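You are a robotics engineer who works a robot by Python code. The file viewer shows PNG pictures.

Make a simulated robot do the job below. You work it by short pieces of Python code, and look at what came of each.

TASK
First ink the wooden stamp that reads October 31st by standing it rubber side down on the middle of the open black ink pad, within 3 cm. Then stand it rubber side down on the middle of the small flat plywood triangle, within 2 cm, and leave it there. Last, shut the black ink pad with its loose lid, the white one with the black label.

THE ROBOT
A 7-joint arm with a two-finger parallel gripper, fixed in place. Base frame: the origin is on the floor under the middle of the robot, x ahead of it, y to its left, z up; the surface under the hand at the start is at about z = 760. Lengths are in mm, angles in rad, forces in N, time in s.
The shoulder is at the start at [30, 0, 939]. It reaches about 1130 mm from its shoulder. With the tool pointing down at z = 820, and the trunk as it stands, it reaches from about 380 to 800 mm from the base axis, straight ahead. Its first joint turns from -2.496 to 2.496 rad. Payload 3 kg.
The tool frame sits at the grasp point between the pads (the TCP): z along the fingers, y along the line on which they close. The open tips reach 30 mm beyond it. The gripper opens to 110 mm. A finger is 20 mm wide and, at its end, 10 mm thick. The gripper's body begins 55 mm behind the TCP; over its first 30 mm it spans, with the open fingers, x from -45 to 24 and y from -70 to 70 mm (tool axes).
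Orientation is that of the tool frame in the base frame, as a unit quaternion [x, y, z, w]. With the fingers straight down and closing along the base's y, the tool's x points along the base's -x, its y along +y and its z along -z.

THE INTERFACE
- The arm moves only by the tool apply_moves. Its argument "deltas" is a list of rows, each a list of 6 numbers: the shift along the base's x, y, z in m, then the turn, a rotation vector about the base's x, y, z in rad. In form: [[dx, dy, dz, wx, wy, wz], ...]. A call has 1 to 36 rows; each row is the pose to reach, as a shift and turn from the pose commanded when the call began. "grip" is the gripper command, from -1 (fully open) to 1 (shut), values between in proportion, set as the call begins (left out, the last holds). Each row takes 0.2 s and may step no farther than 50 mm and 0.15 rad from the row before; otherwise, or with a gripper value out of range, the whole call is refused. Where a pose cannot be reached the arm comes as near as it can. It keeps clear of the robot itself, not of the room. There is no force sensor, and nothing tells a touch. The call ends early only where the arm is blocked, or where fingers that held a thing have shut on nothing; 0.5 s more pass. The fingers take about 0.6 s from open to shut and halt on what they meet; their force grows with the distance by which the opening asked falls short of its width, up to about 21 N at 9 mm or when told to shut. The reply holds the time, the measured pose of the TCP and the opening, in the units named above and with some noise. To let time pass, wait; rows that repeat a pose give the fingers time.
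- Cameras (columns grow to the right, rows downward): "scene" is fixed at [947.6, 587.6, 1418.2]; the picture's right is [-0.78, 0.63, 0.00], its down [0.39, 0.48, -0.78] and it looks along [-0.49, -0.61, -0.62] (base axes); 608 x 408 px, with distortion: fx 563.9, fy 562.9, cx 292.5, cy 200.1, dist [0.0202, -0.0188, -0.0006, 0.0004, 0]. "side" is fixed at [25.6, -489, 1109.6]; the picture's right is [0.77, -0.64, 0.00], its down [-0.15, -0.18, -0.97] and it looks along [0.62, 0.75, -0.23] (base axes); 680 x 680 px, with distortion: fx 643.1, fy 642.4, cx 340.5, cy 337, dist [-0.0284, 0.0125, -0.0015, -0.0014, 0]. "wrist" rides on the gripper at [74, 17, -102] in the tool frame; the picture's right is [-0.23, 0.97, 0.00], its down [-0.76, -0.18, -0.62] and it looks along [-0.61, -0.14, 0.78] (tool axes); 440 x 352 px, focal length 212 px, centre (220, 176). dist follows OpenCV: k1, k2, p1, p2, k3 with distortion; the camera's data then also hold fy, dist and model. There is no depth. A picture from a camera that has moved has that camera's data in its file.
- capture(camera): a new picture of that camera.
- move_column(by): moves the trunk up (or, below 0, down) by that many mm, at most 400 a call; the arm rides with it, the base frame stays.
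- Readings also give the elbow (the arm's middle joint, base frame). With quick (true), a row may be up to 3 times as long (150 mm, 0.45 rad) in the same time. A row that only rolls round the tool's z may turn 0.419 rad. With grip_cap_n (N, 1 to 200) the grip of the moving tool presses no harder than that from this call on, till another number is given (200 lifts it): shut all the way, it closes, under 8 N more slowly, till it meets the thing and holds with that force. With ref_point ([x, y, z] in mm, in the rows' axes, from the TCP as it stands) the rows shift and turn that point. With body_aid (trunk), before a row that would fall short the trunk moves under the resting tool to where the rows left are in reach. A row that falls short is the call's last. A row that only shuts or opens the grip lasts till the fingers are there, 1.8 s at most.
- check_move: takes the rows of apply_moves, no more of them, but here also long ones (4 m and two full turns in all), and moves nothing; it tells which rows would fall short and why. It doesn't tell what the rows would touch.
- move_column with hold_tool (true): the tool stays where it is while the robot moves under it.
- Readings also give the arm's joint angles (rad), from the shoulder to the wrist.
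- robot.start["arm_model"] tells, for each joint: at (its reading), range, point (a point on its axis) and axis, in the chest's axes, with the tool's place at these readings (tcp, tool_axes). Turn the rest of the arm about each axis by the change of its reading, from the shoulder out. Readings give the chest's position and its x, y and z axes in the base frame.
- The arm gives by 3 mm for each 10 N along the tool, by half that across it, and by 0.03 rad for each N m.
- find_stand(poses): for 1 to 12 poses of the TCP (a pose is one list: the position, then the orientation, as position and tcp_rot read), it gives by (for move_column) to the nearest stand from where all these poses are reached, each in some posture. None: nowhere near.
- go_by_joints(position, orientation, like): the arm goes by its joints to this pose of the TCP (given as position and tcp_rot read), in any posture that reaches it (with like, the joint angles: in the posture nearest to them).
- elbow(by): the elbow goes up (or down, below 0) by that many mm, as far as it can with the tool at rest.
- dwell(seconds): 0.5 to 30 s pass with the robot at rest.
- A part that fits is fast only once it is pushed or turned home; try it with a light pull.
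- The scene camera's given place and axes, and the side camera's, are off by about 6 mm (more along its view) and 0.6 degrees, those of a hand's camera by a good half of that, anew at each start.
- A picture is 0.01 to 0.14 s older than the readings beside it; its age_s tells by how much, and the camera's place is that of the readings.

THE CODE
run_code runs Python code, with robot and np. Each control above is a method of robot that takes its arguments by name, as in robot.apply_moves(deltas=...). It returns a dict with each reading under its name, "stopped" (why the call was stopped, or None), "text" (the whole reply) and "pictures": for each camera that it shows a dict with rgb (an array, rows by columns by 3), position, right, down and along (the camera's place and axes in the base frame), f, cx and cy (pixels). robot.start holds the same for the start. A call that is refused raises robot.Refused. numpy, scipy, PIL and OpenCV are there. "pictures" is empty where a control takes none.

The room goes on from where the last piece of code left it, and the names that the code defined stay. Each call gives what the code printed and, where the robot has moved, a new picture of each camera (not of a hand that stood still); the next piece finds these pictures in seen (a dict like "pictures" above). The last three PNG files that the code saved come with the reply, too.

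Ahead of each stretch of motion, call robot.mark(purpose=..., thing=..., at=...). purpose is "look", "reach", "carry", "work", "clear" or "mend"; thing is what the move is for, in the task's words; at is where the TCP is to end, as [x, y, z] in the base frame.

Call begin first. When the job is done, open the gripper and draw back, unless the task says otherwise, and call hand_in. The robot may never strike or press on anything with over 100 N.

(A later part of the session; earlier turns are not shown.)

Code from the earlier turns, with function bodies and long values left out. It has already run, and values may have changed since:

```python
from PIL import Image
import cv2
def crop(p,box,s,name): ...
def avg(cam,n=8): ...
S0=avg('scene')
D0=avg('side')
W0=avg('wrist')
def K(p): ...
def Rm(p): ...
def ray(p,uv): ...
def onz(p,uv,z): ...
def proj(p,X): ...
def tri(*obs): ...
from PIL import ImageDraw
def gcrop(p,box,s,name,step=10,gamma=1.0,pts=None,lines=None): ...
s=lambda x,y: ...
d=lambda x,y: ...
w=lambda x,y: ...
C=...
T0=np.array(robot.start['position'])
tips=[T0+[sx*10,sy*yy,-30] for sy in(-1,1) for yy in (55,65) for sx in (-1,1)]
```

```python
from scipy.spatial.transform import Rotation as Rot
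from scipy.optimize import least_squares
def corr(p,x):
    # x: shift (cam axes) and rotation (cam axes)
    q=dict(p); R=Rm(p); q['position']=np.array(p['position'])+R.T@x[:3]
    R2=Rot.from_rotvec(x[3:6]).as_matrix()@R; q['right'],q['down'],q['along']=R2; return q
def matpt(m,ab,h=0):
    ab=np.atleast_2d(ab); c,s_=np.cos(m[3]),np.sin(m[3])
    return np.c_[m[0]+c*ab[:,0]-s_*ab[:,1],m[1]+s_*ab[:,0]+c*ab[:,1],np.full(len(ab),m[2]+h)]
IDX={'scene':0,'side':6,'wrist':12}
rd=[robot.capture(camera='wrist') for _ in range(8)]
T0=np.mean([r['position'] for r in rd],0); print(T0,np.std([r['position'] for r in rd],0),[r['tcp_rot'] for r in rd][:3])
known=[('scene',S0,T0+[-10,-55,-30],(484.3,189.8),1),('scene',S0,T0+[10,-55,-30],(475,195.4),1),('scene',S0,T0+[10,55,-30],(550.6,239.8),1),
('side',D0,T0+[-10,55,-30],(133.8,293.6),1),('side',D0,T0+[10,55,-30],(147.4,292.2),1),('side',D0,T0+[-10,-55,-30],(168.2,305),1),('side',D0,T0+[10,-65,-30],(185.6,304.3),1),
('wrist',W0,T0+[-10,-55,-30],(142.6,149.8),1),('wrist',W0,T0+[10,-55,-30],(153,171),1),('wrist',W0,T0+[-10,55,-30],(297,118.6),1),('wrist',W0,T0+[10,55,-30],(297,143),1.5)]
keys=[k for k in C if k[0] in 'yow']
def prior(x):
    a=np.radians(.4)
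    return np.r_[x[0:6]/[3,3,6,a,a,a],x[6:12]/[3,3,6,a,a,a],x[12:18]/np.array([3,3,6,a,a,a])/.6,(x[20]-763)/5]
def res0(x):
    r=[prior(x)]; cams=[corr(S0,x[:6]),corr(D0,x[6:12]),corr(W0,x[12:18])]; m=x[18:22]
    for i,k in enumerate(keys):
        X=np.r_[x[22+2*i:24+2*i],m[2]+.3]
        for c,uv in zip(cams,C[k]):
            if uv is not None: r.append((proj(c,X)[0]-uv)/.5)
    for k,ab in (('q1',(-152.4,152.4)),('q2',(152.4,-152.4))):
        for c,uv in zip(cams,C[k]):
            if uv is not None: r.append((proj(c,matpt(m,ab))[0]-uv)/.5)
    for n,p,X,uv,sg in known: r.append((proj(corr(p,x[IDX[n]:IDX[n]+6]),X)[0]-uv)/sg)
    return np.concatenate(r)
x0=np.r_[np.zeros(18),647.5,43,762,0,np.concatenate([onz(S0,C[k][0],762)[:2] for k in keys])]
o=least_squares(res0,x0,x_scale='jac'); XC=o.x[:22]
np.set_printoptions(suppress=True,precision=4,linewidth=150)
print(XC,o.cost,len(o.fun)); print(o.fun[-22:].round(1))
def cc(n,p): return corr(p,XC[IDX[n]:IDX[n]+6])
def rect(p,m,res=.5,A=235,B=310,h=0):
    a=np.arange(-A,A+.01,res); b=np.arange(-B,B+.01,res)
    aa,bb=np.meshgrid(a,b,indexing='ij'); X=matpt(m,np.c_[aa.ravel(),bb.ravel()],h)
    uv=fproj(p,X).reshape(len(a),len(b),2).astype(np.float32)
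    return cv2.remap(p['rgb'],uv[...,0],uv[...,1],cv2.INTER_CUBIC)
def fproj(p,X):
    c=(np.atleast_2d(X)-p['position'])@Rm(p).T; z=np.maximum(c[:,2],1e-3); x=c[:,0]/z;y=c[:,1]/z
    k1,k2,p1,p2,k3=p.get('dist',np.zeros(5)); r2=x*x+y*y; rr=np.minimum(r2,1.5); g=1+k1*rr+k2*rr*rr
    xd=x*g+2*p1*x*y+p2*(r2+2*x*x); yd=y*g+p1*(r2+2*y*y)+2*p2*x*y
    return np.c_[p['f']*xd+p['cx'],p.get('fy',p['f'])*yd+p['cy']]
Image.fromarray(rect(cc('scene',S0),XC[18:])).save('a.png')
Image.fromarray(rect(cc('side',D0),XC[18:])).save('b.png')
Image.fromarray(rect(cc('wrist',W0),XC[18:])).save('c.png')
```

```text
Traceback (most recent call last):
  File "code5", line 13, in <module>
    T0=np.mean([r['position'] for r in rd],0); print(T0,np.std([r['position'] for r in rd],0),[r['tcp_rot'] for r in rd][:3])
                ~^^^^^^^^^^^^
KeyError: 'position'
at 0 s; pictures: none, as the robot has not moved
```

```python
print(rd[0]['text'],[r['pictures']['wrist']['position'] for r in rd])
T0=np.array(robot.start['position'])
known=[('scene',S0,T0+[-10,-55,-30],(484.3,189.8),1),('scene',S0,T0+[10,-55,-30],(475,195.4),1),('scene',S0,T0+[10,55,-30],(550.6,239.8),1),
('side',D0,T0+[-10,55,-30],(133.8,293.6),1),('side',D0,T0+[10,55,-30],(147.4,292.2),1),('side',D0,T0+[-10,-55,-30],(168.2,305),1),('side',D0,T0+[10,-65,-30],(185.6,304.3),1),
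('wrist',W0,T0+[-10,-55,-30],(142.6,149.8),1),('wrist',W0,T0+[10,-55,-30],(153,171),1),('wrist',W0,T0+[-10,55,-30],(297,118.6),1),('wrist',W0,T0+[10,55,-30],(297,143),1.5)]
keys=[k for k in C if k[0] in 'yow']
def prior(x):
    a=np.radians(.4)
    return np.r_[x[0:6]/[3,3,6,a,a,a],x[6:12]/[3,3,6,a,a,a],x[12:18]/np.array([3,3,6,a,a,a])/.6,(x[20]-763)/5]
def res0(x):
    r=[prior(x)]; cams=[corr(S0,x[:6]),corr(D0,x[6:12]),corr(W0,x[12:18])]; m=x[18:22]
    for i,k in enumerate(keys):
        X=np.r_[x[22+2*i:24+2*i],m[2]+.3]
        for c,uv in zip(cams,C[k]):
            if uv is not None: r.append((proj(c,X)[0]-uv)/.5)
    for k,ab in (('q1',(-152.4,152.4)),('q2',(152.4,-152.4))):
        for c,uv in zip(cams,C[k]):
            if uv is not None: r.append((proj(c,matpt(m,ab))[0]-uv)/.5)
    for n,p,X,uv,sg in known: r.append((proj(corr(p,x[IDX[n]:IDX[n]+6]),X)[0]-uv)/sg)
    return np.concatenate(r)
x0=np.r_[np.zeros(18),647.5,43,762,0,np.concatenate([onz(S0,C[k][0],762)[:2] for k in keys])]
o=least_squares(res0,x0,x_scale='jac'); XC=o.x[:22]
np.set_printoptions(suppress=True,precision=4,linewidth=150)
print(XC,o.cost,len(o.fun)); print(o.fun[-22:].round(1))
def cc(n,p): return corr(p,XC[IDX[n]:IDX[n]+6])
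def rect(p,m,res=.5,A=235,B=310,h=0):
    a=np.arange(-A,A+.01,res); b=np.arange(-B,B+.01,res)
    aa,bb=np.meshgrid(a,b,indexing='ij'); X=matpt(m,np.c_[aa.ravel(),bb.ravel()],h)
    uv=fproj(p,X).reshape(len(a),len(b),2).astype(np.float32)
    return cv2.remap(p['rgb'],uv[...,0],uv[...,1],cv2.INTER_CUBIC)
def fproj(p,X):
    c=(np.atleast_2d(X)-p['position'])@Rm(p).T; z=np.maximum(c[:,2],1e-3); x=c[:,0]/z;y=c[:,1]/z
    k1,k2,p1,p2,k3=p.get('dist',np.zeros(5)); r2=x*x+y*y; rr=np.minimum(r2,1.5); g=1+k1*rr+k2*rr*rr
    xd=x*g+2*p1*x*y+p2*(r2+2*x*x); yd=y*g+p1*(r2+2*y*y)+2*p2*x*y
    return np.c_[p['f']*xd+p['cx'],p.get('fy',p['f'])*yd+p['cy']]
Image.fromarray(rect(cc('scene',S0),XC[18:])).save('a.png')
Image.fromarray(rect(cc('side',D0),XC[18:])).save('b.png')
Image.fromarray(rect(cc('wrist',W0),XC[18:])).save('c.png')
```

```text
taken [array([ 297.2,  351.4, 1083.7]), array([ 297.2,  351.4, 1083.7]), array([ 297.2,  351.4, 1083.7]), array([ 297.2,  351.4, 1083.7]), array([ 297.2,  351.4, 1083.7]), array([ 297.2,  351.4, 1083.7]), array([ 297.2,  351.4, 1083.7]), array([ 297.2,  351.4, 1083.7])]
[  1.3524   0.8767  -4.3869   0.0022   0.001    0.0066  -5.0255   1.8265  -5.3461   0.0068   0.0068   0.002    1.6857  -1.0839  -2.8448   0.0034
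   0.0011   0.0047 649.6671  48.2566 760.7359  -0.0039] 17.892085681348597 111
[ 0.4  0.3  0.5  0.3 -0.9 -0.7  0.4 -0.1  0.3 -0.2 -0.5 -0.1 -0.1 -0.1 -0.1 -0.1  0.9 -0.1 -0.1 -0.9  0.   0.5]
at 0 s; pictures: a.png, b.png, c.png
```

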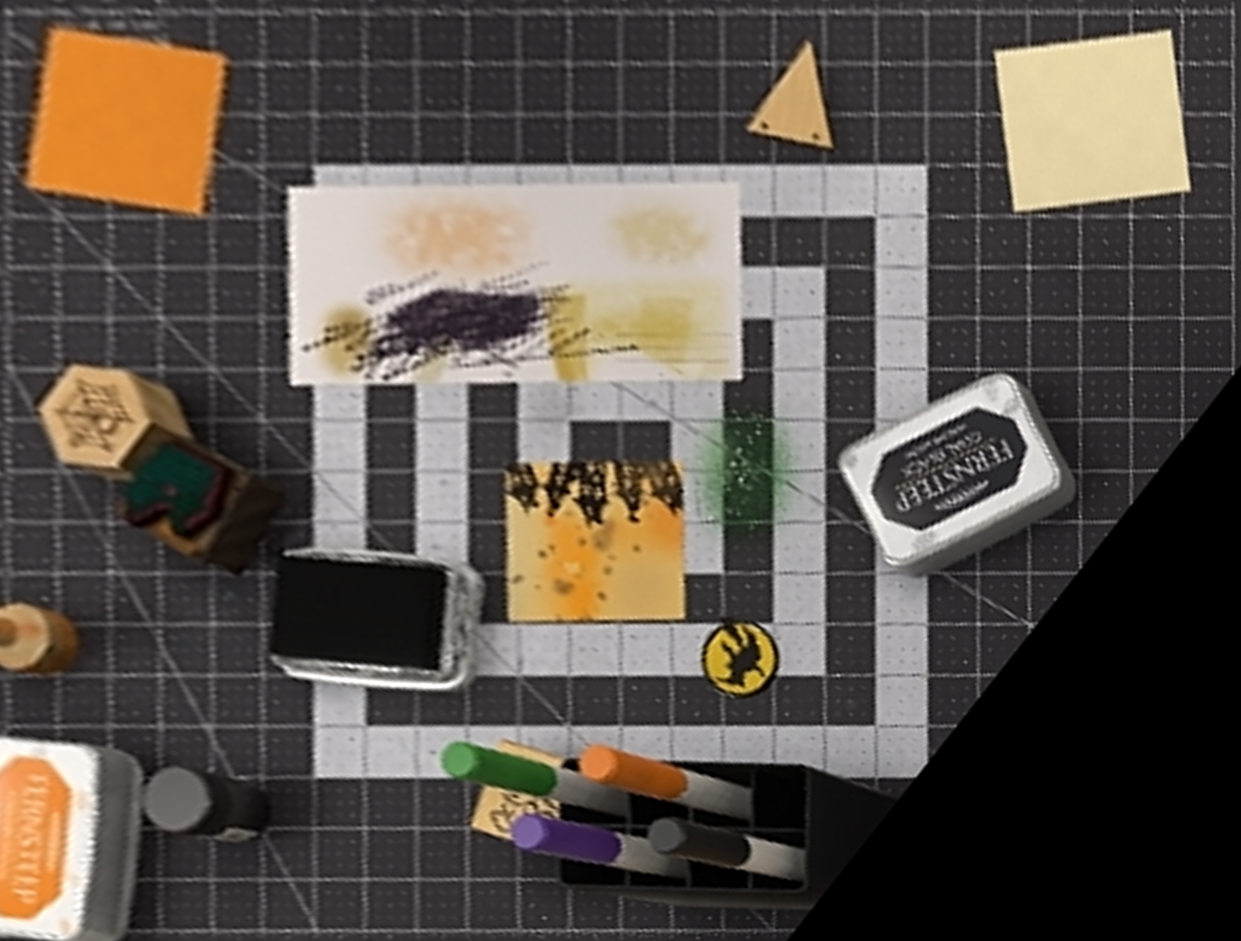

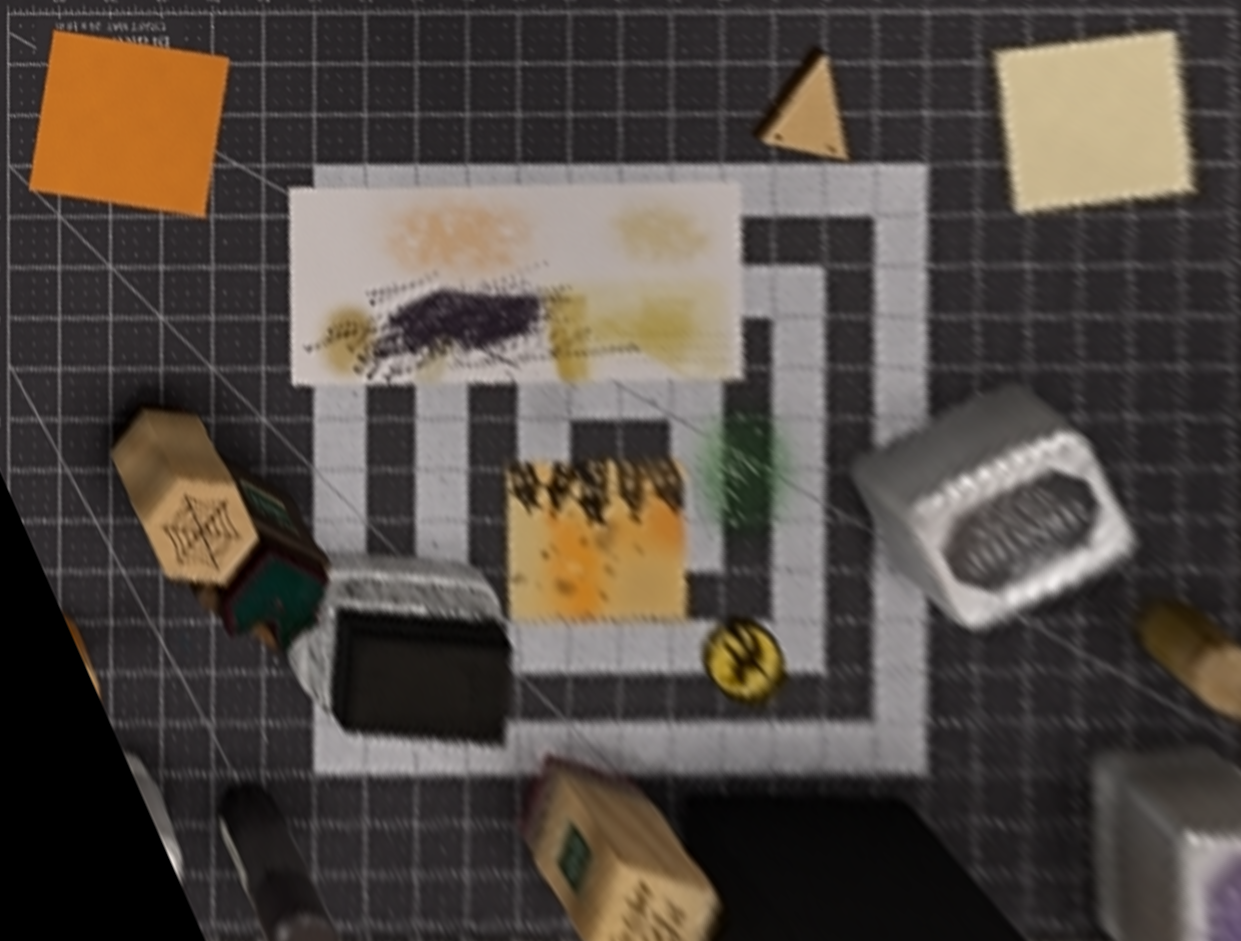

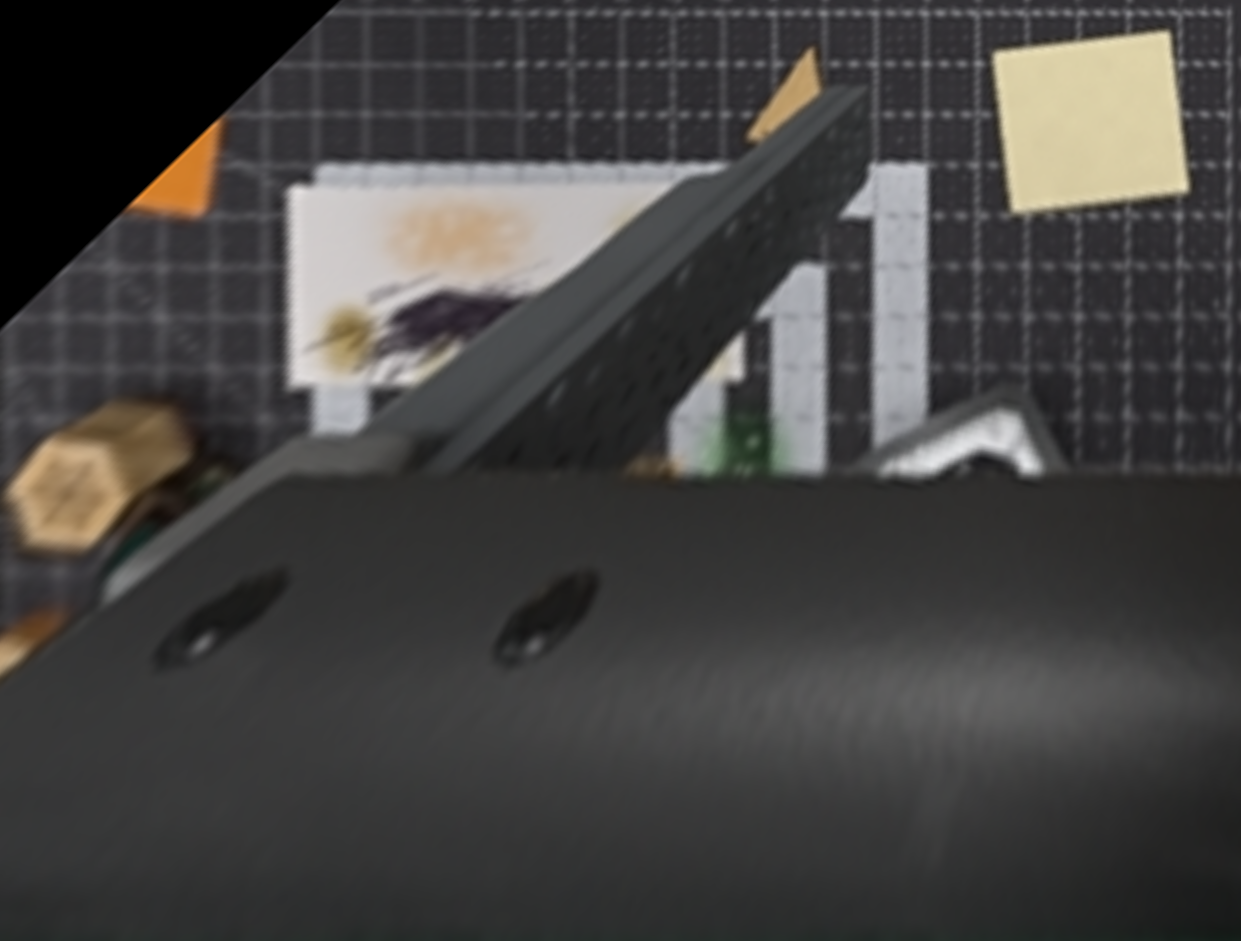

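```python
RES=.5;AA=235;BB=310
def synth():
    r=.125
    a=np.arange(-AA,AA+.01,r); b=np.arange(-BB,BB+.01,r); aa,bb=np.meshgrid(a,b,indexing='ij')
    mx=np.maximum(abs(aa),abs(bb))/25.4; light=(mx<6)&(np.floor(mx)%2==1)
    im=np.where(light,170.,55.)
    ln=((abs((aa+12.7)%25.4-12.7)<.35)|(abs((bb+12.7)%25.4-12.7)<.35))&(abs(aa)<229)&(abs(bb)<305.2)
    im[ln&~light]=170; 
    edge=abs(mx-np.round(mx))*25.4<.4
    im[ln&light&~edge]=100
    im=cv2.GaussianBlur(im.astype(np.float32),(0,0),8)
    return im[::4,::4]
SY=synth()
def gridobs(p,m,thr=.75,sr=8,hw=20):
    R=cv2.cvtColor(rect(p,m),cv2.COLOR_RGB2GRAY).astype(np.float32); Rc=rect(p,m).astype(int); R=cv2.GaussianBlur(R,(0,0),1)
    out=[]
    for i in range(-8,9):
        for j in range(-11,12):
            ci=int(round((i*25.4+AA)/RES)); cj=int(round((j*25.4+BB)/RES))
            t=SY[ci-hw:ci+hw+1,cj-hw:cj+hw+1]; win=R[ci-hw-sr:ci+hw+sr+1,cj-hw-sr:cj+hw+sr+1]
            wc=Rc[ci-hw:ci+hw+1,cj-hw:cj+hw+1]
            if win.min()<3 or (wc.max(2)-wc.min(2)).max()>35: continue
            c=cv2.matchTemplate(win,t,cv2.TM_CCOEFF_NORMED); y,x=np.unravel_index(c.argmax(),c.shape)
            if c[y,x]<thr or min(y,x)==0 or max(y,x)==2*sr: continue
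            ky=c[y-1,x]-2*c[y,x]+c[y+1,x]; kx=c[y,x-1]-2*c[y,x]+c[y,x+1]
            inner=max(abs(i),abs(j))<=6
            if inner and (abs(i)!=abs(j) or c[y,x]<.96): continue
            dy=y-sr+.5*(c[y-1,x]-c[y+1,x])/ky; dx=x-sr+.5*(c[y,x-1]-c[y,x+1])/kx
            ab=np.array([ci*RES-AA,cj*RES-BB]); uv=fproj(p,matpt(m,ab+RES*np.array([dy,dx])))[0]
            out.append(np.r_[ab,uv])
    return np.array(out)
VIEWS=[]
for n,p in (('scene',S0),('side',D0),('wrist',W0)):
    g=gridobs(cc(n,p),XC[18:]); print(n,len(g)); VIEWS.append((n,p,g))
def solve():
    global XC,XW
    nw=[i for i,v in enumerate(VIEWS) if v[0]=='wrist']
    def res(x):
        r=[prior(x)]
        for i,(n,p,g) in enumerate(VIEWS):
            c=corr(p,x[IDX[n]:IDX[n]+6])
            if n=='wrist':
                e=x[22+6*nw.index(i):28+6*nw.index(i)]; c=corr(c,e); r.append(e/[.4,.4,.4,.002,.002,.002])
            r.append(((fproj(c,matpt(x[18:22],g[:,:2]))-g[:,2:])/.5).ravel())
        for n,p,X,uv,sg in known: r.append((fproj(corr(p,x[IDX[n]:IDX[n]+6]),X)[0]-uv)/sg)
        return np.concatenate(r)
    o=least_squares(res,np.r_[XC,np.zeros(6*len(nw))],x_scale='jac',loss='soft_l1'); XC=o.x[:22]; XW=o.x[22:].reshape(-1,6)
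    sd=np.sqrt(np.diag(np.linalg.inv(o.jac.T@o.jac)))
    print(XC[:18].reshape(3,6),XC[18:],'sd',sd[18:22]); print(XW)
    for n,p,g in VIEWS:
        e=fproj(cc(n,p),matpt(XC[18:],g[:,:2]))-g[:,2:]; print(n,len(g),e.mean(0).round(2),e.std(0).round(2))
    print(o.fun[-2*len(known):].round(1))
solve()
S=cc('scene',S0); D=cc('side',D0)
sa=lambda x,y:(85+x/10-.5,225+y/10-.5); db=lambda x,y:(500+x/12-.5,385+y/12-.5); sc=lambda x,y:(240+x/12-.5,318+y/12-.5)
for n,a,b in [('st1',sa(112,862),db(695,268)),('st2',sa(432,790),db(395,312)),('pad1',sa(365,250),db(1105,775)),('pad2',sa(645,148),db(825,875)),('pad3',sa(835,415),db(245,655)),('pad4',sa(545,535),db(525,553))]:
    print(n,*tri((S,a),(D,b)))
gcrop(D0,(440,290,600,430),8,'a.png',10,0.7)
gcrop(D0,(325,380,415,430),14,'b.png',10,1)
gcrop(S0,(75,280,195,408),8,'c.png',10,0.6)
```

```text
scene 92
side 97
wrist 54
[[ 0.2131  0.3221 -1.4867  0.0031 -0.0013  0.0071]
 [-8.818   2.5137 -2.0043  0.0057  0.0034  0.0034]
 [ 1.2923 -0.5879 -5.074   0.0021 -0.0022  0.0029]] [649.1225  49.5118 761.3155  -0.0041] sd [1.0516 1.0246 0.5876 0.003 ]
[[ 0.0594  0.0829 -0.2626  0.0008 -0.0003  0.0004]]
scene 92 [-0.  0.] [0.09 0.06]
side 97 [0. 0.] [0.1  0.05]
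wrist 54 [0.07 0.26] [0.23 0.13]
[ 0.5  0.2  0.7  0.3 -0.5 -0.5 -0.  -0.4 -0.1 -0.5 -0.6 -0.4 -0.1 -0.3  0.7 -0.1  1.5 -0.3 -1.6 -0.5 -0.9  0.5]
st1 [830.5713  -2.7769 785.8669] [array([0.3, 0.2]), array([ 0.3, -0.1])]
st2 [788.8526  12.3181 785.4354] [array([-0., -0.]), array([-0.,  0.])]
pad1 [ 743.9102 -107.1989  777.9498] [array([0.1, 0.1]), array([ 0.2, -0.1])]
pad2 [ 696.9254 -102.021   777.9794] [array([-0.3, -0.1]), array([-0.4,  0.2])]
pad3 [702.3407 -27.7402 776.9404] [array([-0.2, -0.1]), array([-0.3,  0.1])]
pad4 [750.4016 -31.5692 777.7716] [array([-0.2, -0.1]), array([-0.2,  0.1])]
at 0 s; pictures: a.png, b.png, c.png
```

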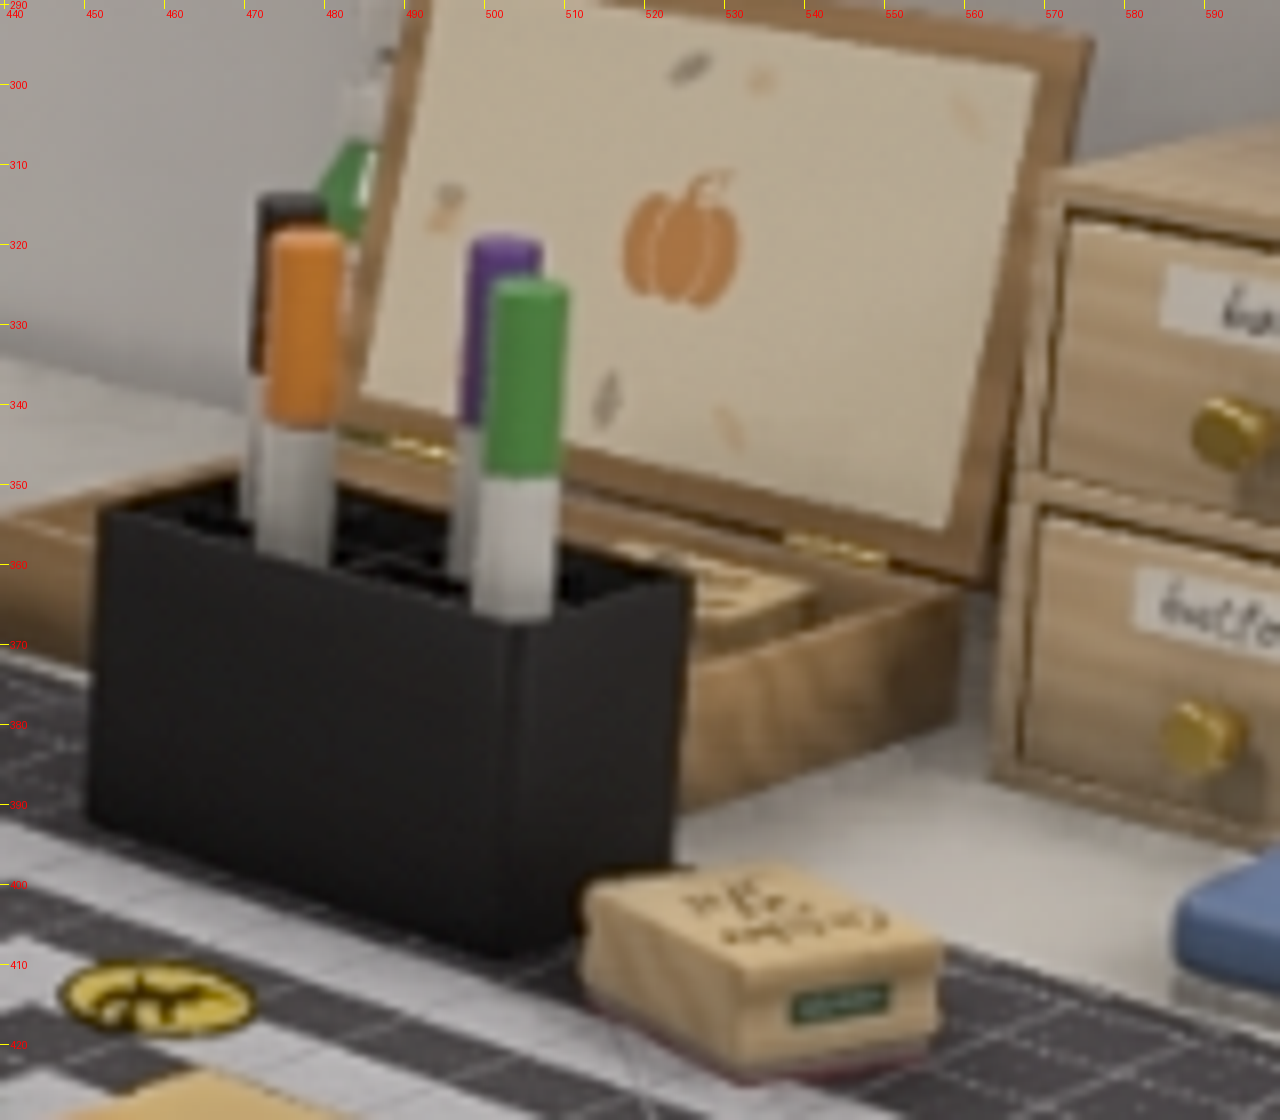

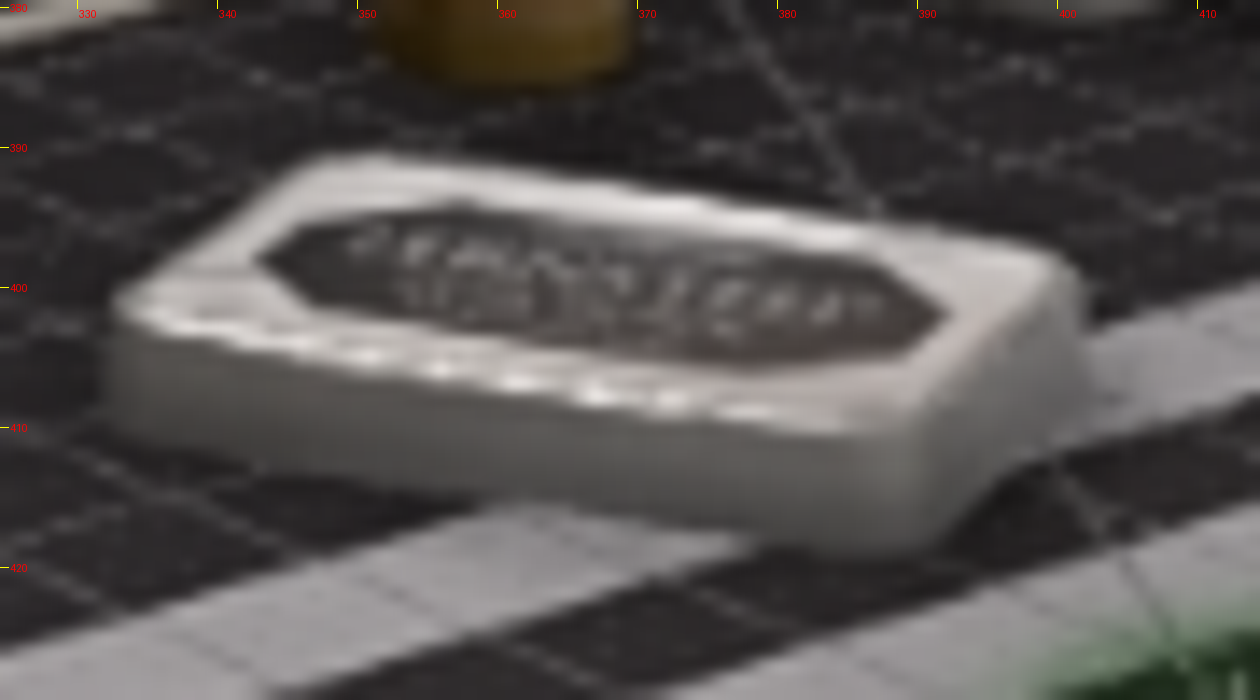

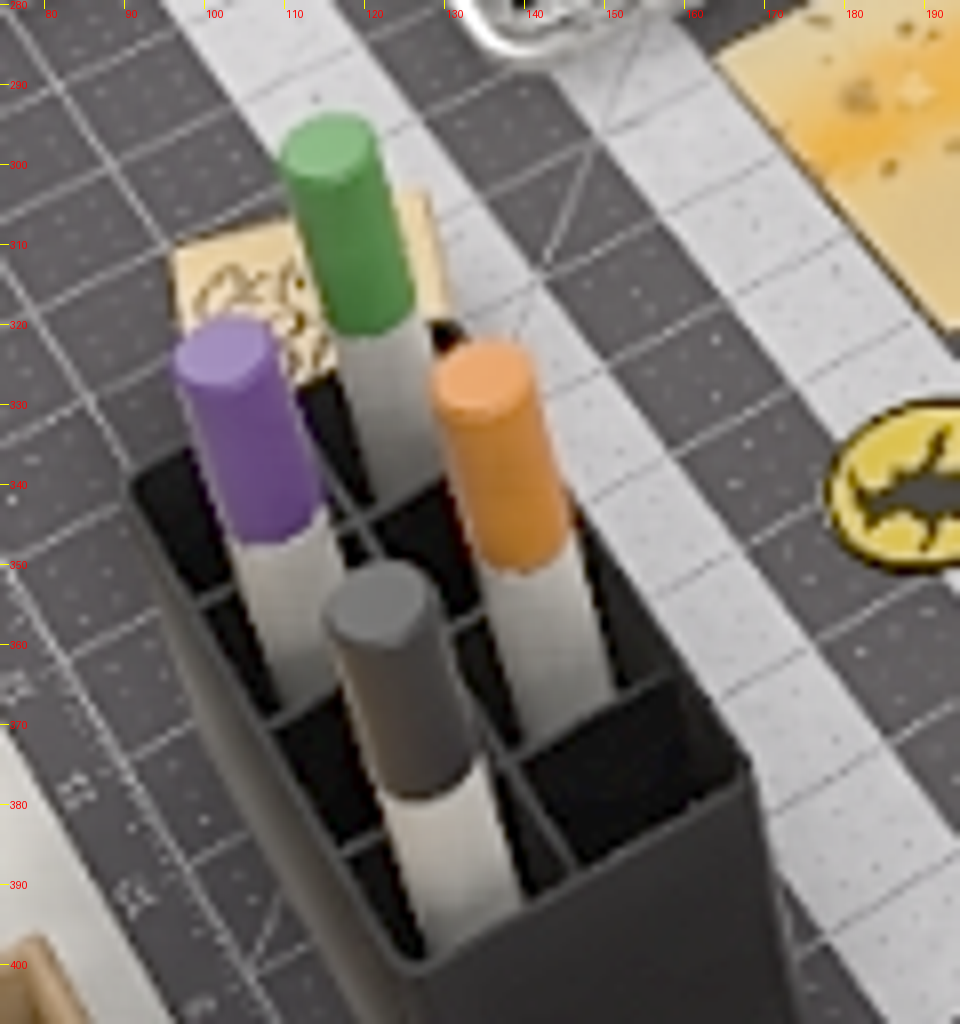

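```python
da=lambda x,y:(440+x/8-.5,290+y/8-.5); sc2=lambda x,y:(75+x/8-.5,280+y/8-.5); dl=lambda x,y:(325+x/14-.5,380+y/14-.5)
for n,a,b in [('green',sc2(328,146),da(531,284)),('purple',sc2(226,350),da(506,241)),('orange',sc2(483,375),da(308,234)),('hold1',sc2(455,320),da(520,624)),('hold2',sc2(128,478),da(695,575)),('hold3',sc2(752,770),da(97,510)),
 ('lab1',sc(925,500),dl(250,260)),('lab2',sc(250,362),dl(952,315)),('lab3',sc(868,372),dl(305,305)),('lab4',sc(302,490),dl(880,262)),('lab5',sc(715,660),dl(460,200)),('lab6',sc(465,220),dl(745,375)),
 ('tr1',*C['tr1'][:2]),('tr2',*C['tr2'][:2]),('tr3',*C['tr3'][:2])]:
    print(n,*tri((S,a),(D,b)))
for q in [(695,268),(395,312),(155,185),(460,148)]: print(onz(D,db(*q),785.7))
print('drawer',onz(D,da(990,775),759.5),onz(D,(679,417),759.5),'box',onz(D,da(960,718),759.5))
lab=np.array([onz(S,sc(*q),778) for q in [(925,500),(878,605),(715,660),(302,490),(250,362),(305,268),(465,220),(868,372)]]); print(lab,lab.mean(0))
def top(p,c,z,half=70,res=.2):
    a=np.arange(-half,half+.01,res); aa,bb=np.meshgrid(a,a,indexing='ij')
    X=np.c_[c[0]+aa.ravel(),c[1]+bb.ravel(),np.full(aa.size,z)]; uv=fproj(p,X).reshape(len(a),len(a),2).astype(np.float32)
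    im=Image.fromarray(cv2.remap(p['rgb'],uv[...,0],uv[...,1],cv2.INTER_CUBIC)); d=ImageDraw.Draw(im)
    for t in range(-half,half+1,10):
        k=(t+half)/res; d.line([k,0,k,8],fill='yellow'); d.text((k+2,8),'%d'%(c[1]+t),fill='red'); d.line([0,k,8,k],fill='yellow'); d.text((10,k-5),'%d'%(c[0]+t),fill='red')
    return np.array(im)
Image.fromarray(np.hstack([top(S,(820,30),785.7),top(D,(820,30),785.7)])).save('a.png')
Image.fromarray(np.hstack([top(S,(720,-70),777.7),top(D,(720,-70),777.7)])).save('b.png')
Image.fromarray(np.hstack([top(S,(655,220),778),top(D,(655,220),778)])).save('c.png')
```

```text
green [823.5355  92.8934 893.3934] [array([0., 0.]), array([ 0., -0.])]
purple [852.1786 120.1373 893.351 ] [array([-0.1, -0. ]), array([-0.,  0.])]
orange [825.1208 148.0357 893.7973] [array([-0., -0.]), array([-0.,  0.])]
hold1 [809.1513  80.91   830.5938] [array([-0.6, -0.2]), array([-0.5,  0.2])]
hold2 [863.7672  78.887  831.1184] [array([-0.2, -0.1]), array([-0.2,  0.1])]
hold3 [812.3606 188.1196 830.5448] [array([0.2, 0.1]), array([ 0.1, -0. ])]
lab1 [630.5935 251.7297 775.0554] [array([0.2, 0. ]), array([0.2, 0. ])]
lab2 [679.099  189.0908 774.853 ] [array([0.1, 0. ]), array([ 0.1, -0. ])]
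lab3 [624.6175 234.8751 775.6481] [array([0.3, 0. ]), array([0.3, 0. ])]
lab4 [684.9025 206.8245 774.9895] [array([0., 0.]), array([ 0., -0.])]
lab5 [662.5137 252.9679 775.001 ] [array([0., 0.]), array([0., 0.])]
lab6 [647.6632 188.7099 775.122 ] [array([0.1, 0. ]), array([ 0.1, -0. ])]
tr1 [437.6905 145.7068 764.4111] [array([ 0., -0.]), array([0., 0.])]
tr2 [481.4616 115.8641 764.6592] [array([ 0.1, -0. ]), array([0.1, 0. ])]
tr3 [490.2572 157.0219 764.1448] [array([-0.3,  0. ]), array([-0.3, -0. ])]
[830.0803  -2.5758 785.7   ]
[788.2555  11.9102 785.7   ]
[804.5279  58.4312 785.7   ]
[846.7933  42.0795 785.7   ]
drawer [997.3394  89.0456 759.5   ] [ 999.5496 -108.5167  759.5   ] box [1029.3217  116.5292  759.5   ]
[[632.2879 253.0759 778.    ]
 [645.3088 260.2678 778.    ]
 [663.8617 254.5173 778.    ]
 [686.1419 208.6023 778.    ]
 [680.4729 190.9817 778.    ]
 [667.7424 184.3366 778.    ]
 [649.0786 190.428  778.    ]
 [626.109  235.9145 778.    ]] [656.3754 222.2655 778.    ]
at 0 s; pictures: a.png, b.png, c.png
```

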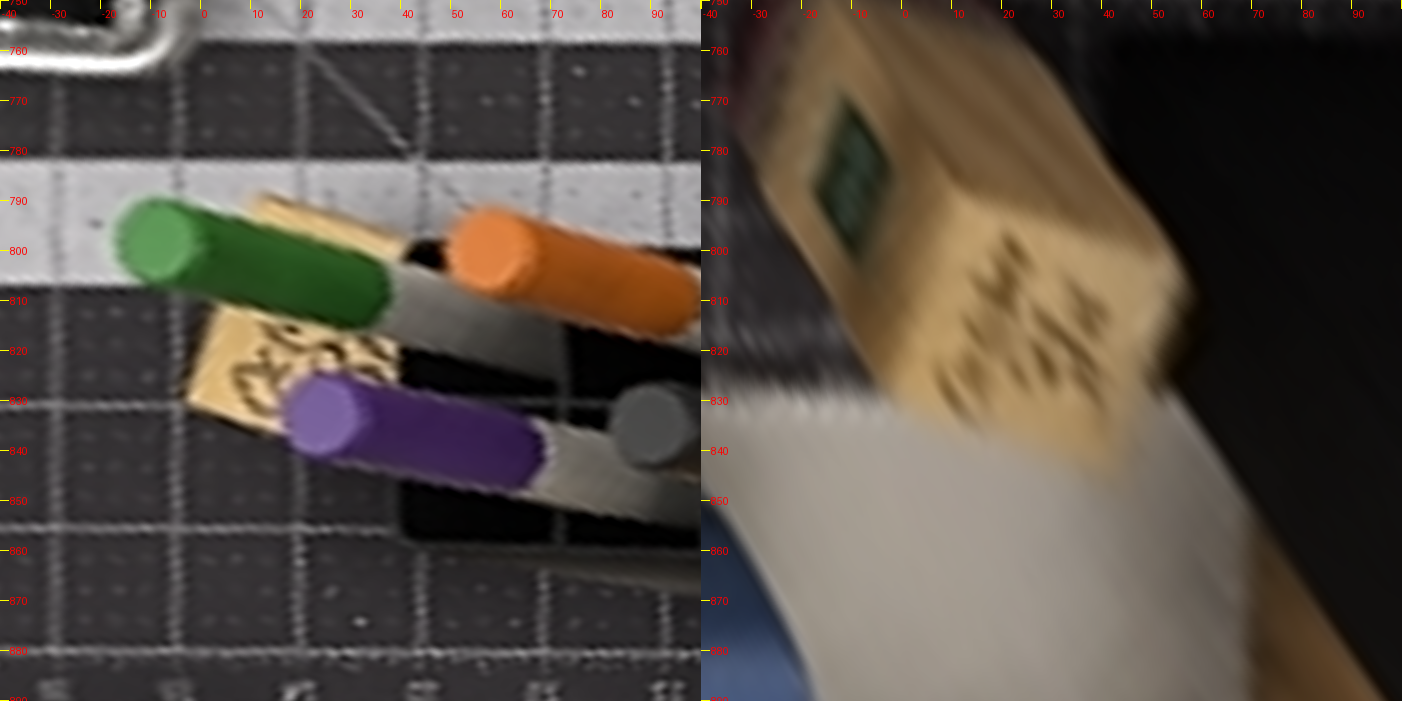

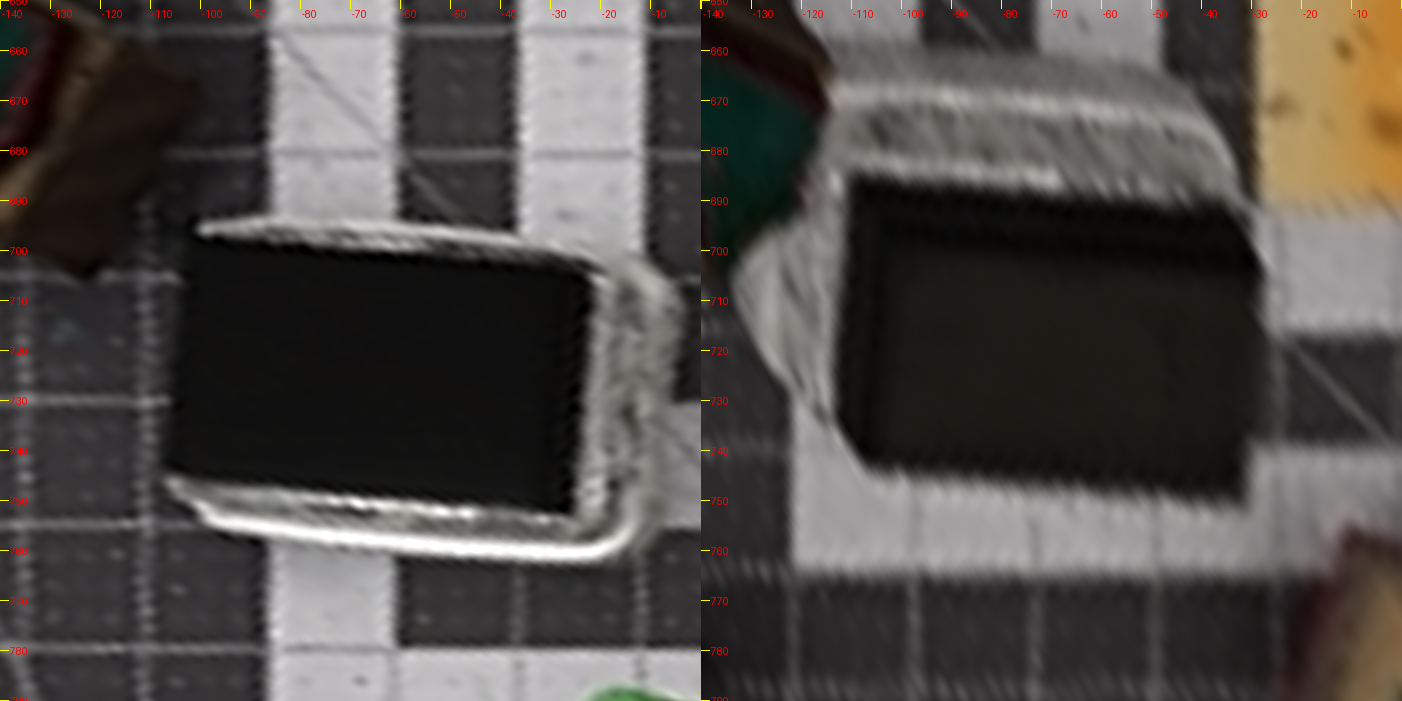

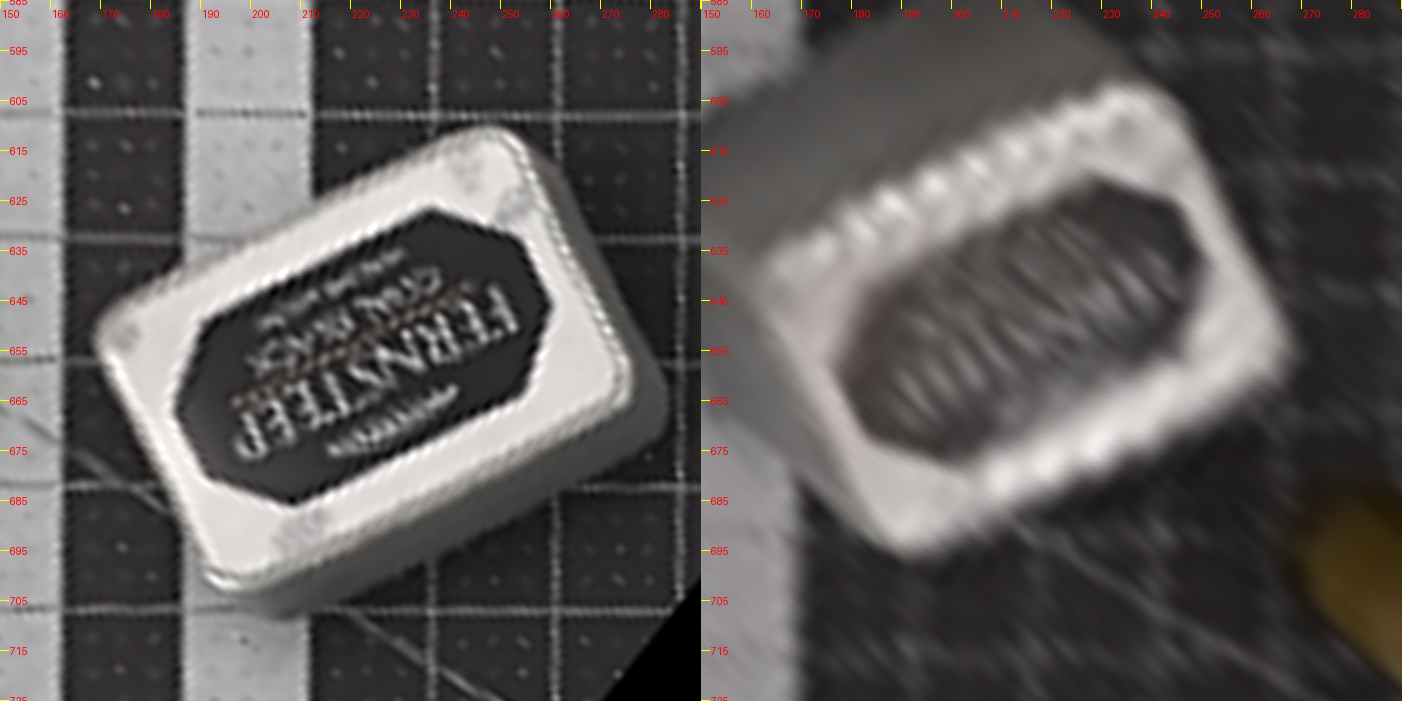

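```python
gcrop(D0,(50,100,240,320),5,'a.png',10,0.7)
gcrop(S0,(440,0,608,250),5,'b.png',10,0.7)
def Rt(yaw,lean=0,pitch=0):
    # yaw about base z from the start orientation; lean about tool y; pitch about tool x
    return Rot.from_euler('z',yaw,degrees=True)*Rot.from_quat([0,1,0,0])*Rot.from_euler('y',lean,degrees=True)*Rot.from_euler('x',pitch,degrees=True)
def pose(p,R): return [float(v) for v in p]+[float(v) for v in R.as_quat()]
print(Rt(70.4).as_matrix())
for ps in ([pose([817,27,797],Rt(70.4))],[pose([817,27,797],Rt(70.4)),pose([810,0,880],Rt(70.4))],
  [pose([817,27,797],Rt(70.4)),pose([810,0,860],Rt(70.4)),pose([723,-67,800],Rt(85)),pose([723,-67,860],Rt(85)),pose([470,140,800],Rt(85)),pose([470,140,860],Rt(85)),pose([655,221,795],Rt(116))]):
    print(robot.find_stand(poses=ps)['text'])
```

```text
[[-0.3355 -0.9421  0.    ]
 [-0.9421  0.3355  0.    ]
 [-0.      0.     -1.    ]]
by: None
by: None
by: None
at 0 s; pictures: scene, wrist, side, a.png, b.png
```

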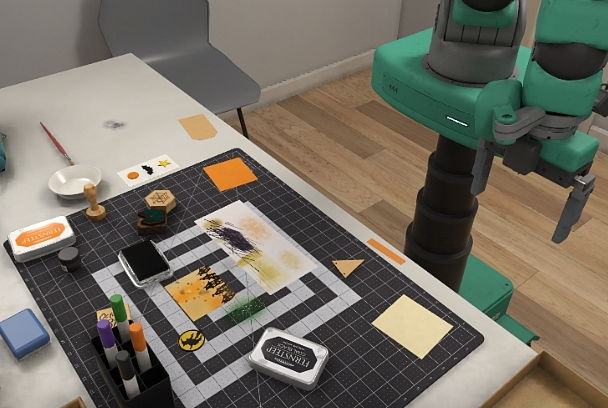

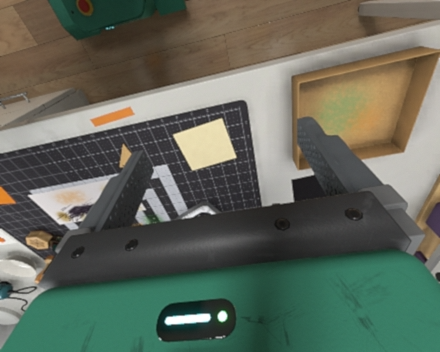

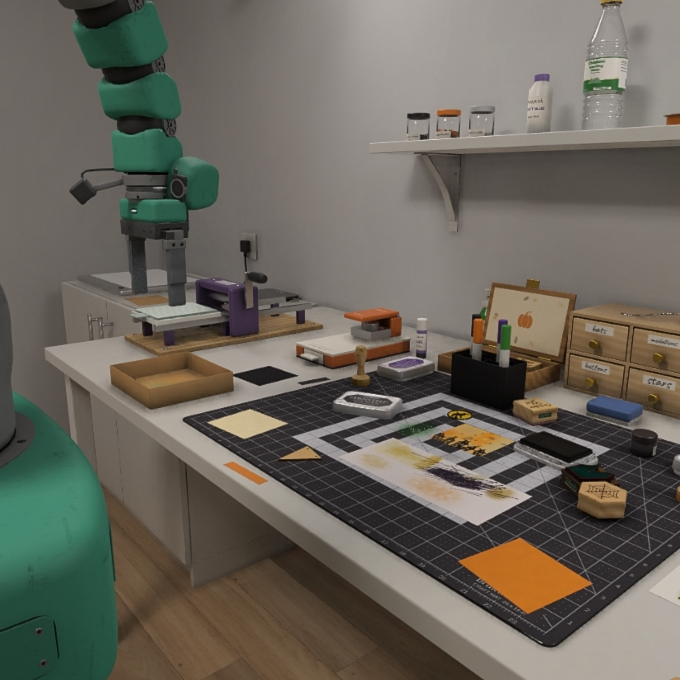

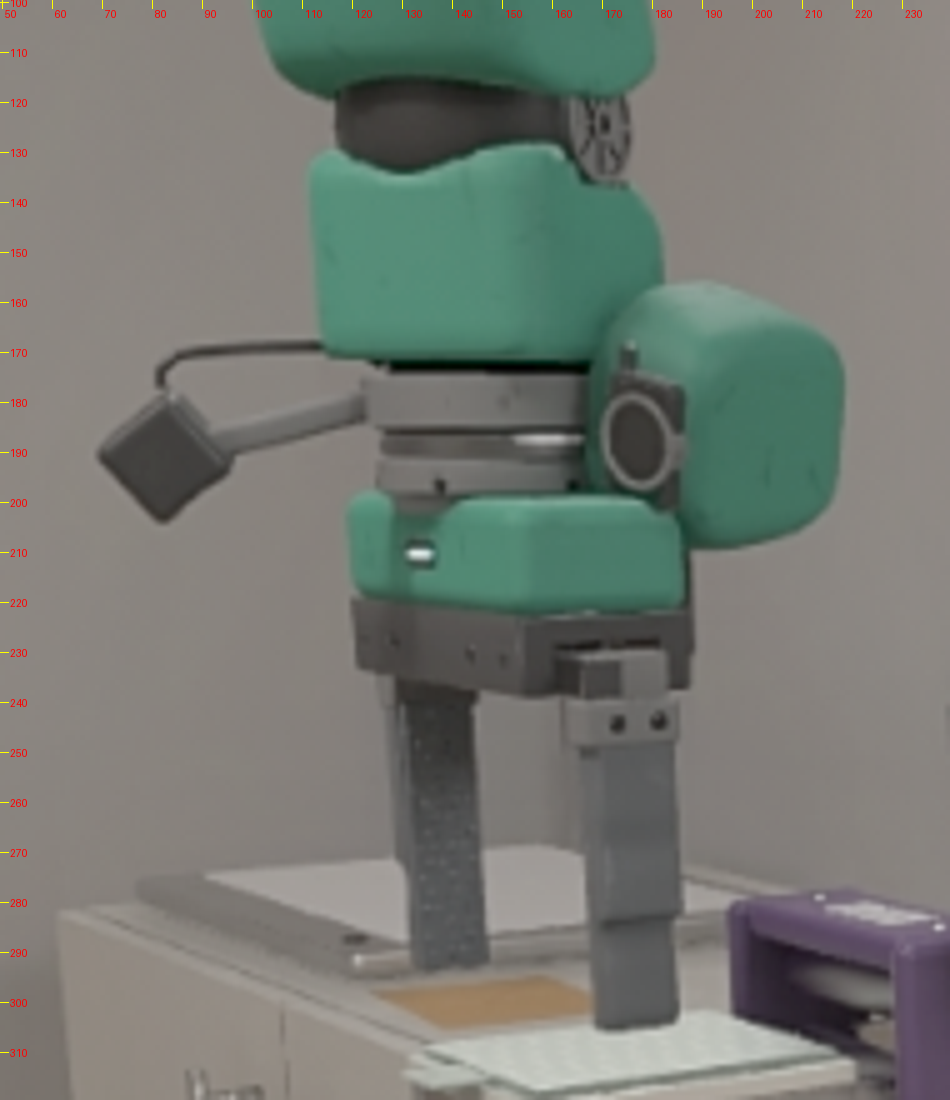

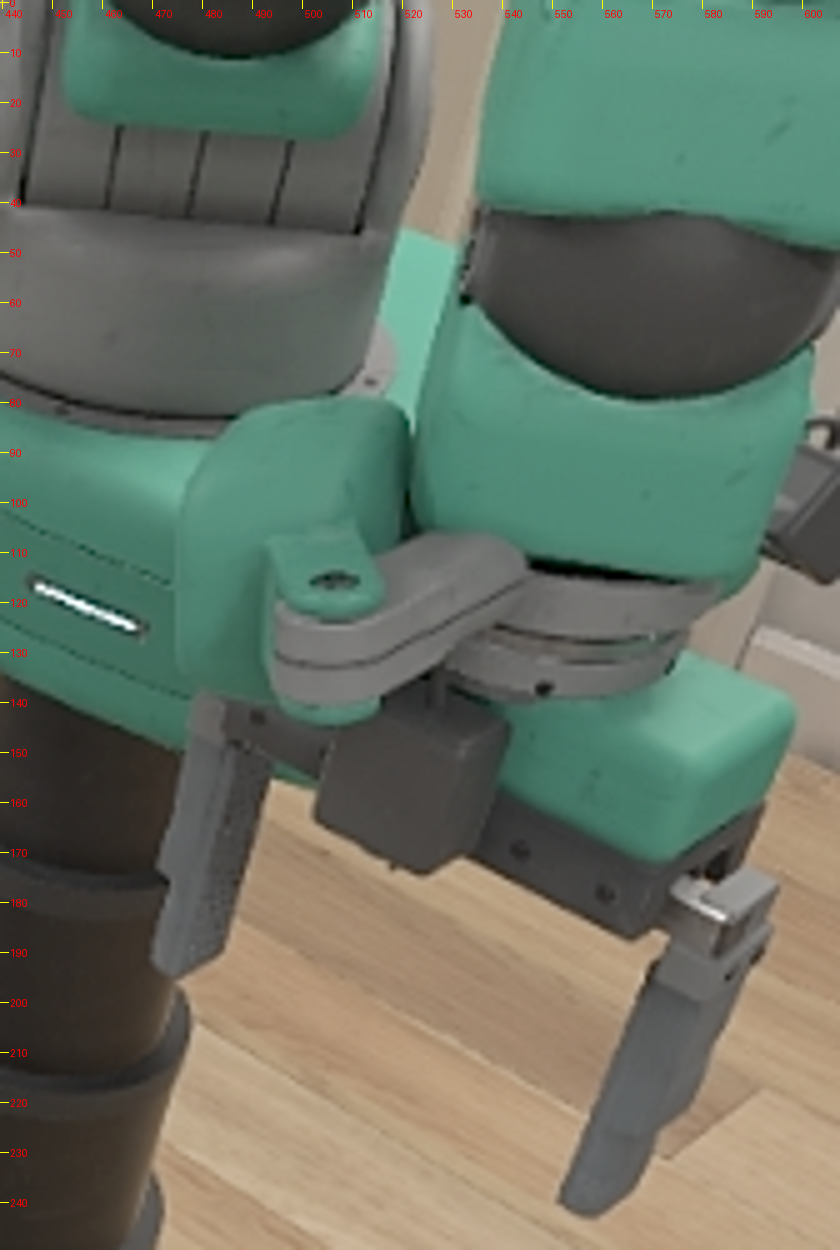

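```python
ha=lambda x,y:(50+x/5-.5,100+y/5-.5); hb=lambda x,y:(440+x/5-.5,y/5-.5)
# bulge outline
for uv in [(845,420),(720,548),(700,283),(815,525)]:
    r=ray(D,ha(*uv)); print([ (D['position']+r*(T0[1]+yy-D['position'][1])/r[1]-T0).round(0) for yy in (-60,-30,0,20)])
for uv in [(272,630),(330,625),(178,520),(185,670),(330,722),(400,875),(315,815),(510,720)]:
    print(uv,[(onz(S,hb(*uv),T0[2]+zz)-T0).round(0) for zz in (70,90,110,130,150)])
SC=np.array([817.5,27.5]); YS=70.4
u=np.array([np.cos(np.radians(YS)),np.sin(np.radians(YS))])
for L in (15,20,25,30,35):
    R=Rt(YS,-L); z=R.as_matrix()[:,2]; g=np.r_[SC-u*20*np.tan(np.radians(L)),797]
    print(L,z,g,robot.find_stand(poses=[pose(g,R)])['text'],robot.find_stand(poses=[pose(g,R),pose(g-60*z,R)])['text'])
```

```text
[array([ 68., -60., 121.]), array([ 84., -30., 121.]), array([101.,   0., 121.]), array([112.,  20., 121.])]
[array([ 31., -60.,  89.]), array([ 46., -30.,  88.]), array([61.,  0., 87.]), array([71., 20., 86.])]
[array([ 29., -60., 154.]), array([ 44., -30., 156.]), array([ 59.,   0., 157.]), array([ 69.,  20., 158.])]
[array([ 58., -60.,  95.]), array([ 74., -30.,  93.]), array([90.,  0., 92.]), array([101.,  20.,  91.])]
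(272, 630) [array([ -4., -63.,  70.]), array([ 28., -46.,  90.]), array([ 60., -29., 110.]), array([ 91., -11., 130.]), array([123.,   6., 150.])]
(330, 625) [array([-17., -56.,  70.]), array([ 15., -39.,  90.]), array([ 48., -22., 110.]), array([ 80.,  -5., 130.]), array([113.,  12., 150.])]
(178, 520) [array([ -32., -113.,   70.]), array([  2., -93.,  90.]), array([ 35., -73., 110.]), array([ 68., -53., 130.]), array([101., -33., 150.])]
(185, 670) [array([ 29., -65.,  70.]), array([ 59., -47.,  90.]), array([ 89., -30., 110.]), array([119., -13., 130.]), array([148.,   5., 150.])]
(330, 722) [array([ 21., -29.,  70.]), array([ 51., -14.,  90.]), array([ 82.,   2., 110.]), array([112.,  17., 130.]), array([142.,  33., 150.])]
(400, 875) [array([62., 18., 70.]), array([90., 31., 90.]), array([118.,  44., 110.]), array([146.,  56., 130.]), array([174.,  69., 150.])]
(315, 815) [array([57., -8., 70.]), array([85.,  6., 90.]), array([114.,  21., 110.]), array([142.,  35., 130.]), array([170.,  49., 150.])]
(510, 720) [array([-13.,  -3.,  70.]), array([19., 11., 90.]), array([ 51.,  25., 110.]), array([ 83.,  39., 130.]), array([116.,  53., 150.])]
15 [ 0.0868  0.2438 -0.9659] [815.7023  22.4515 797.    ] by: 0.0 by: 0.0
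20 [ 0.1147  0.3222 -0.9397] [815.0581  20.6424 797.    ] by: 0.0 by: 0.0
25 [ 0.1418  0.3981 -0.9063] [814.3715  18.7142 797.    ] by: 0.0 by: 0.0
30 [ 0.1677  0.471  -0.866 ] [813.6265  16.6221 797.    ] by: 0.0 by: 0.0
35 [ 0.1924  0.5403 -0.8192] [812.8023  14.3073 797.    ] by: 0.0 by: 0.0
at 0 s; pictures: scene, wrist, side
```

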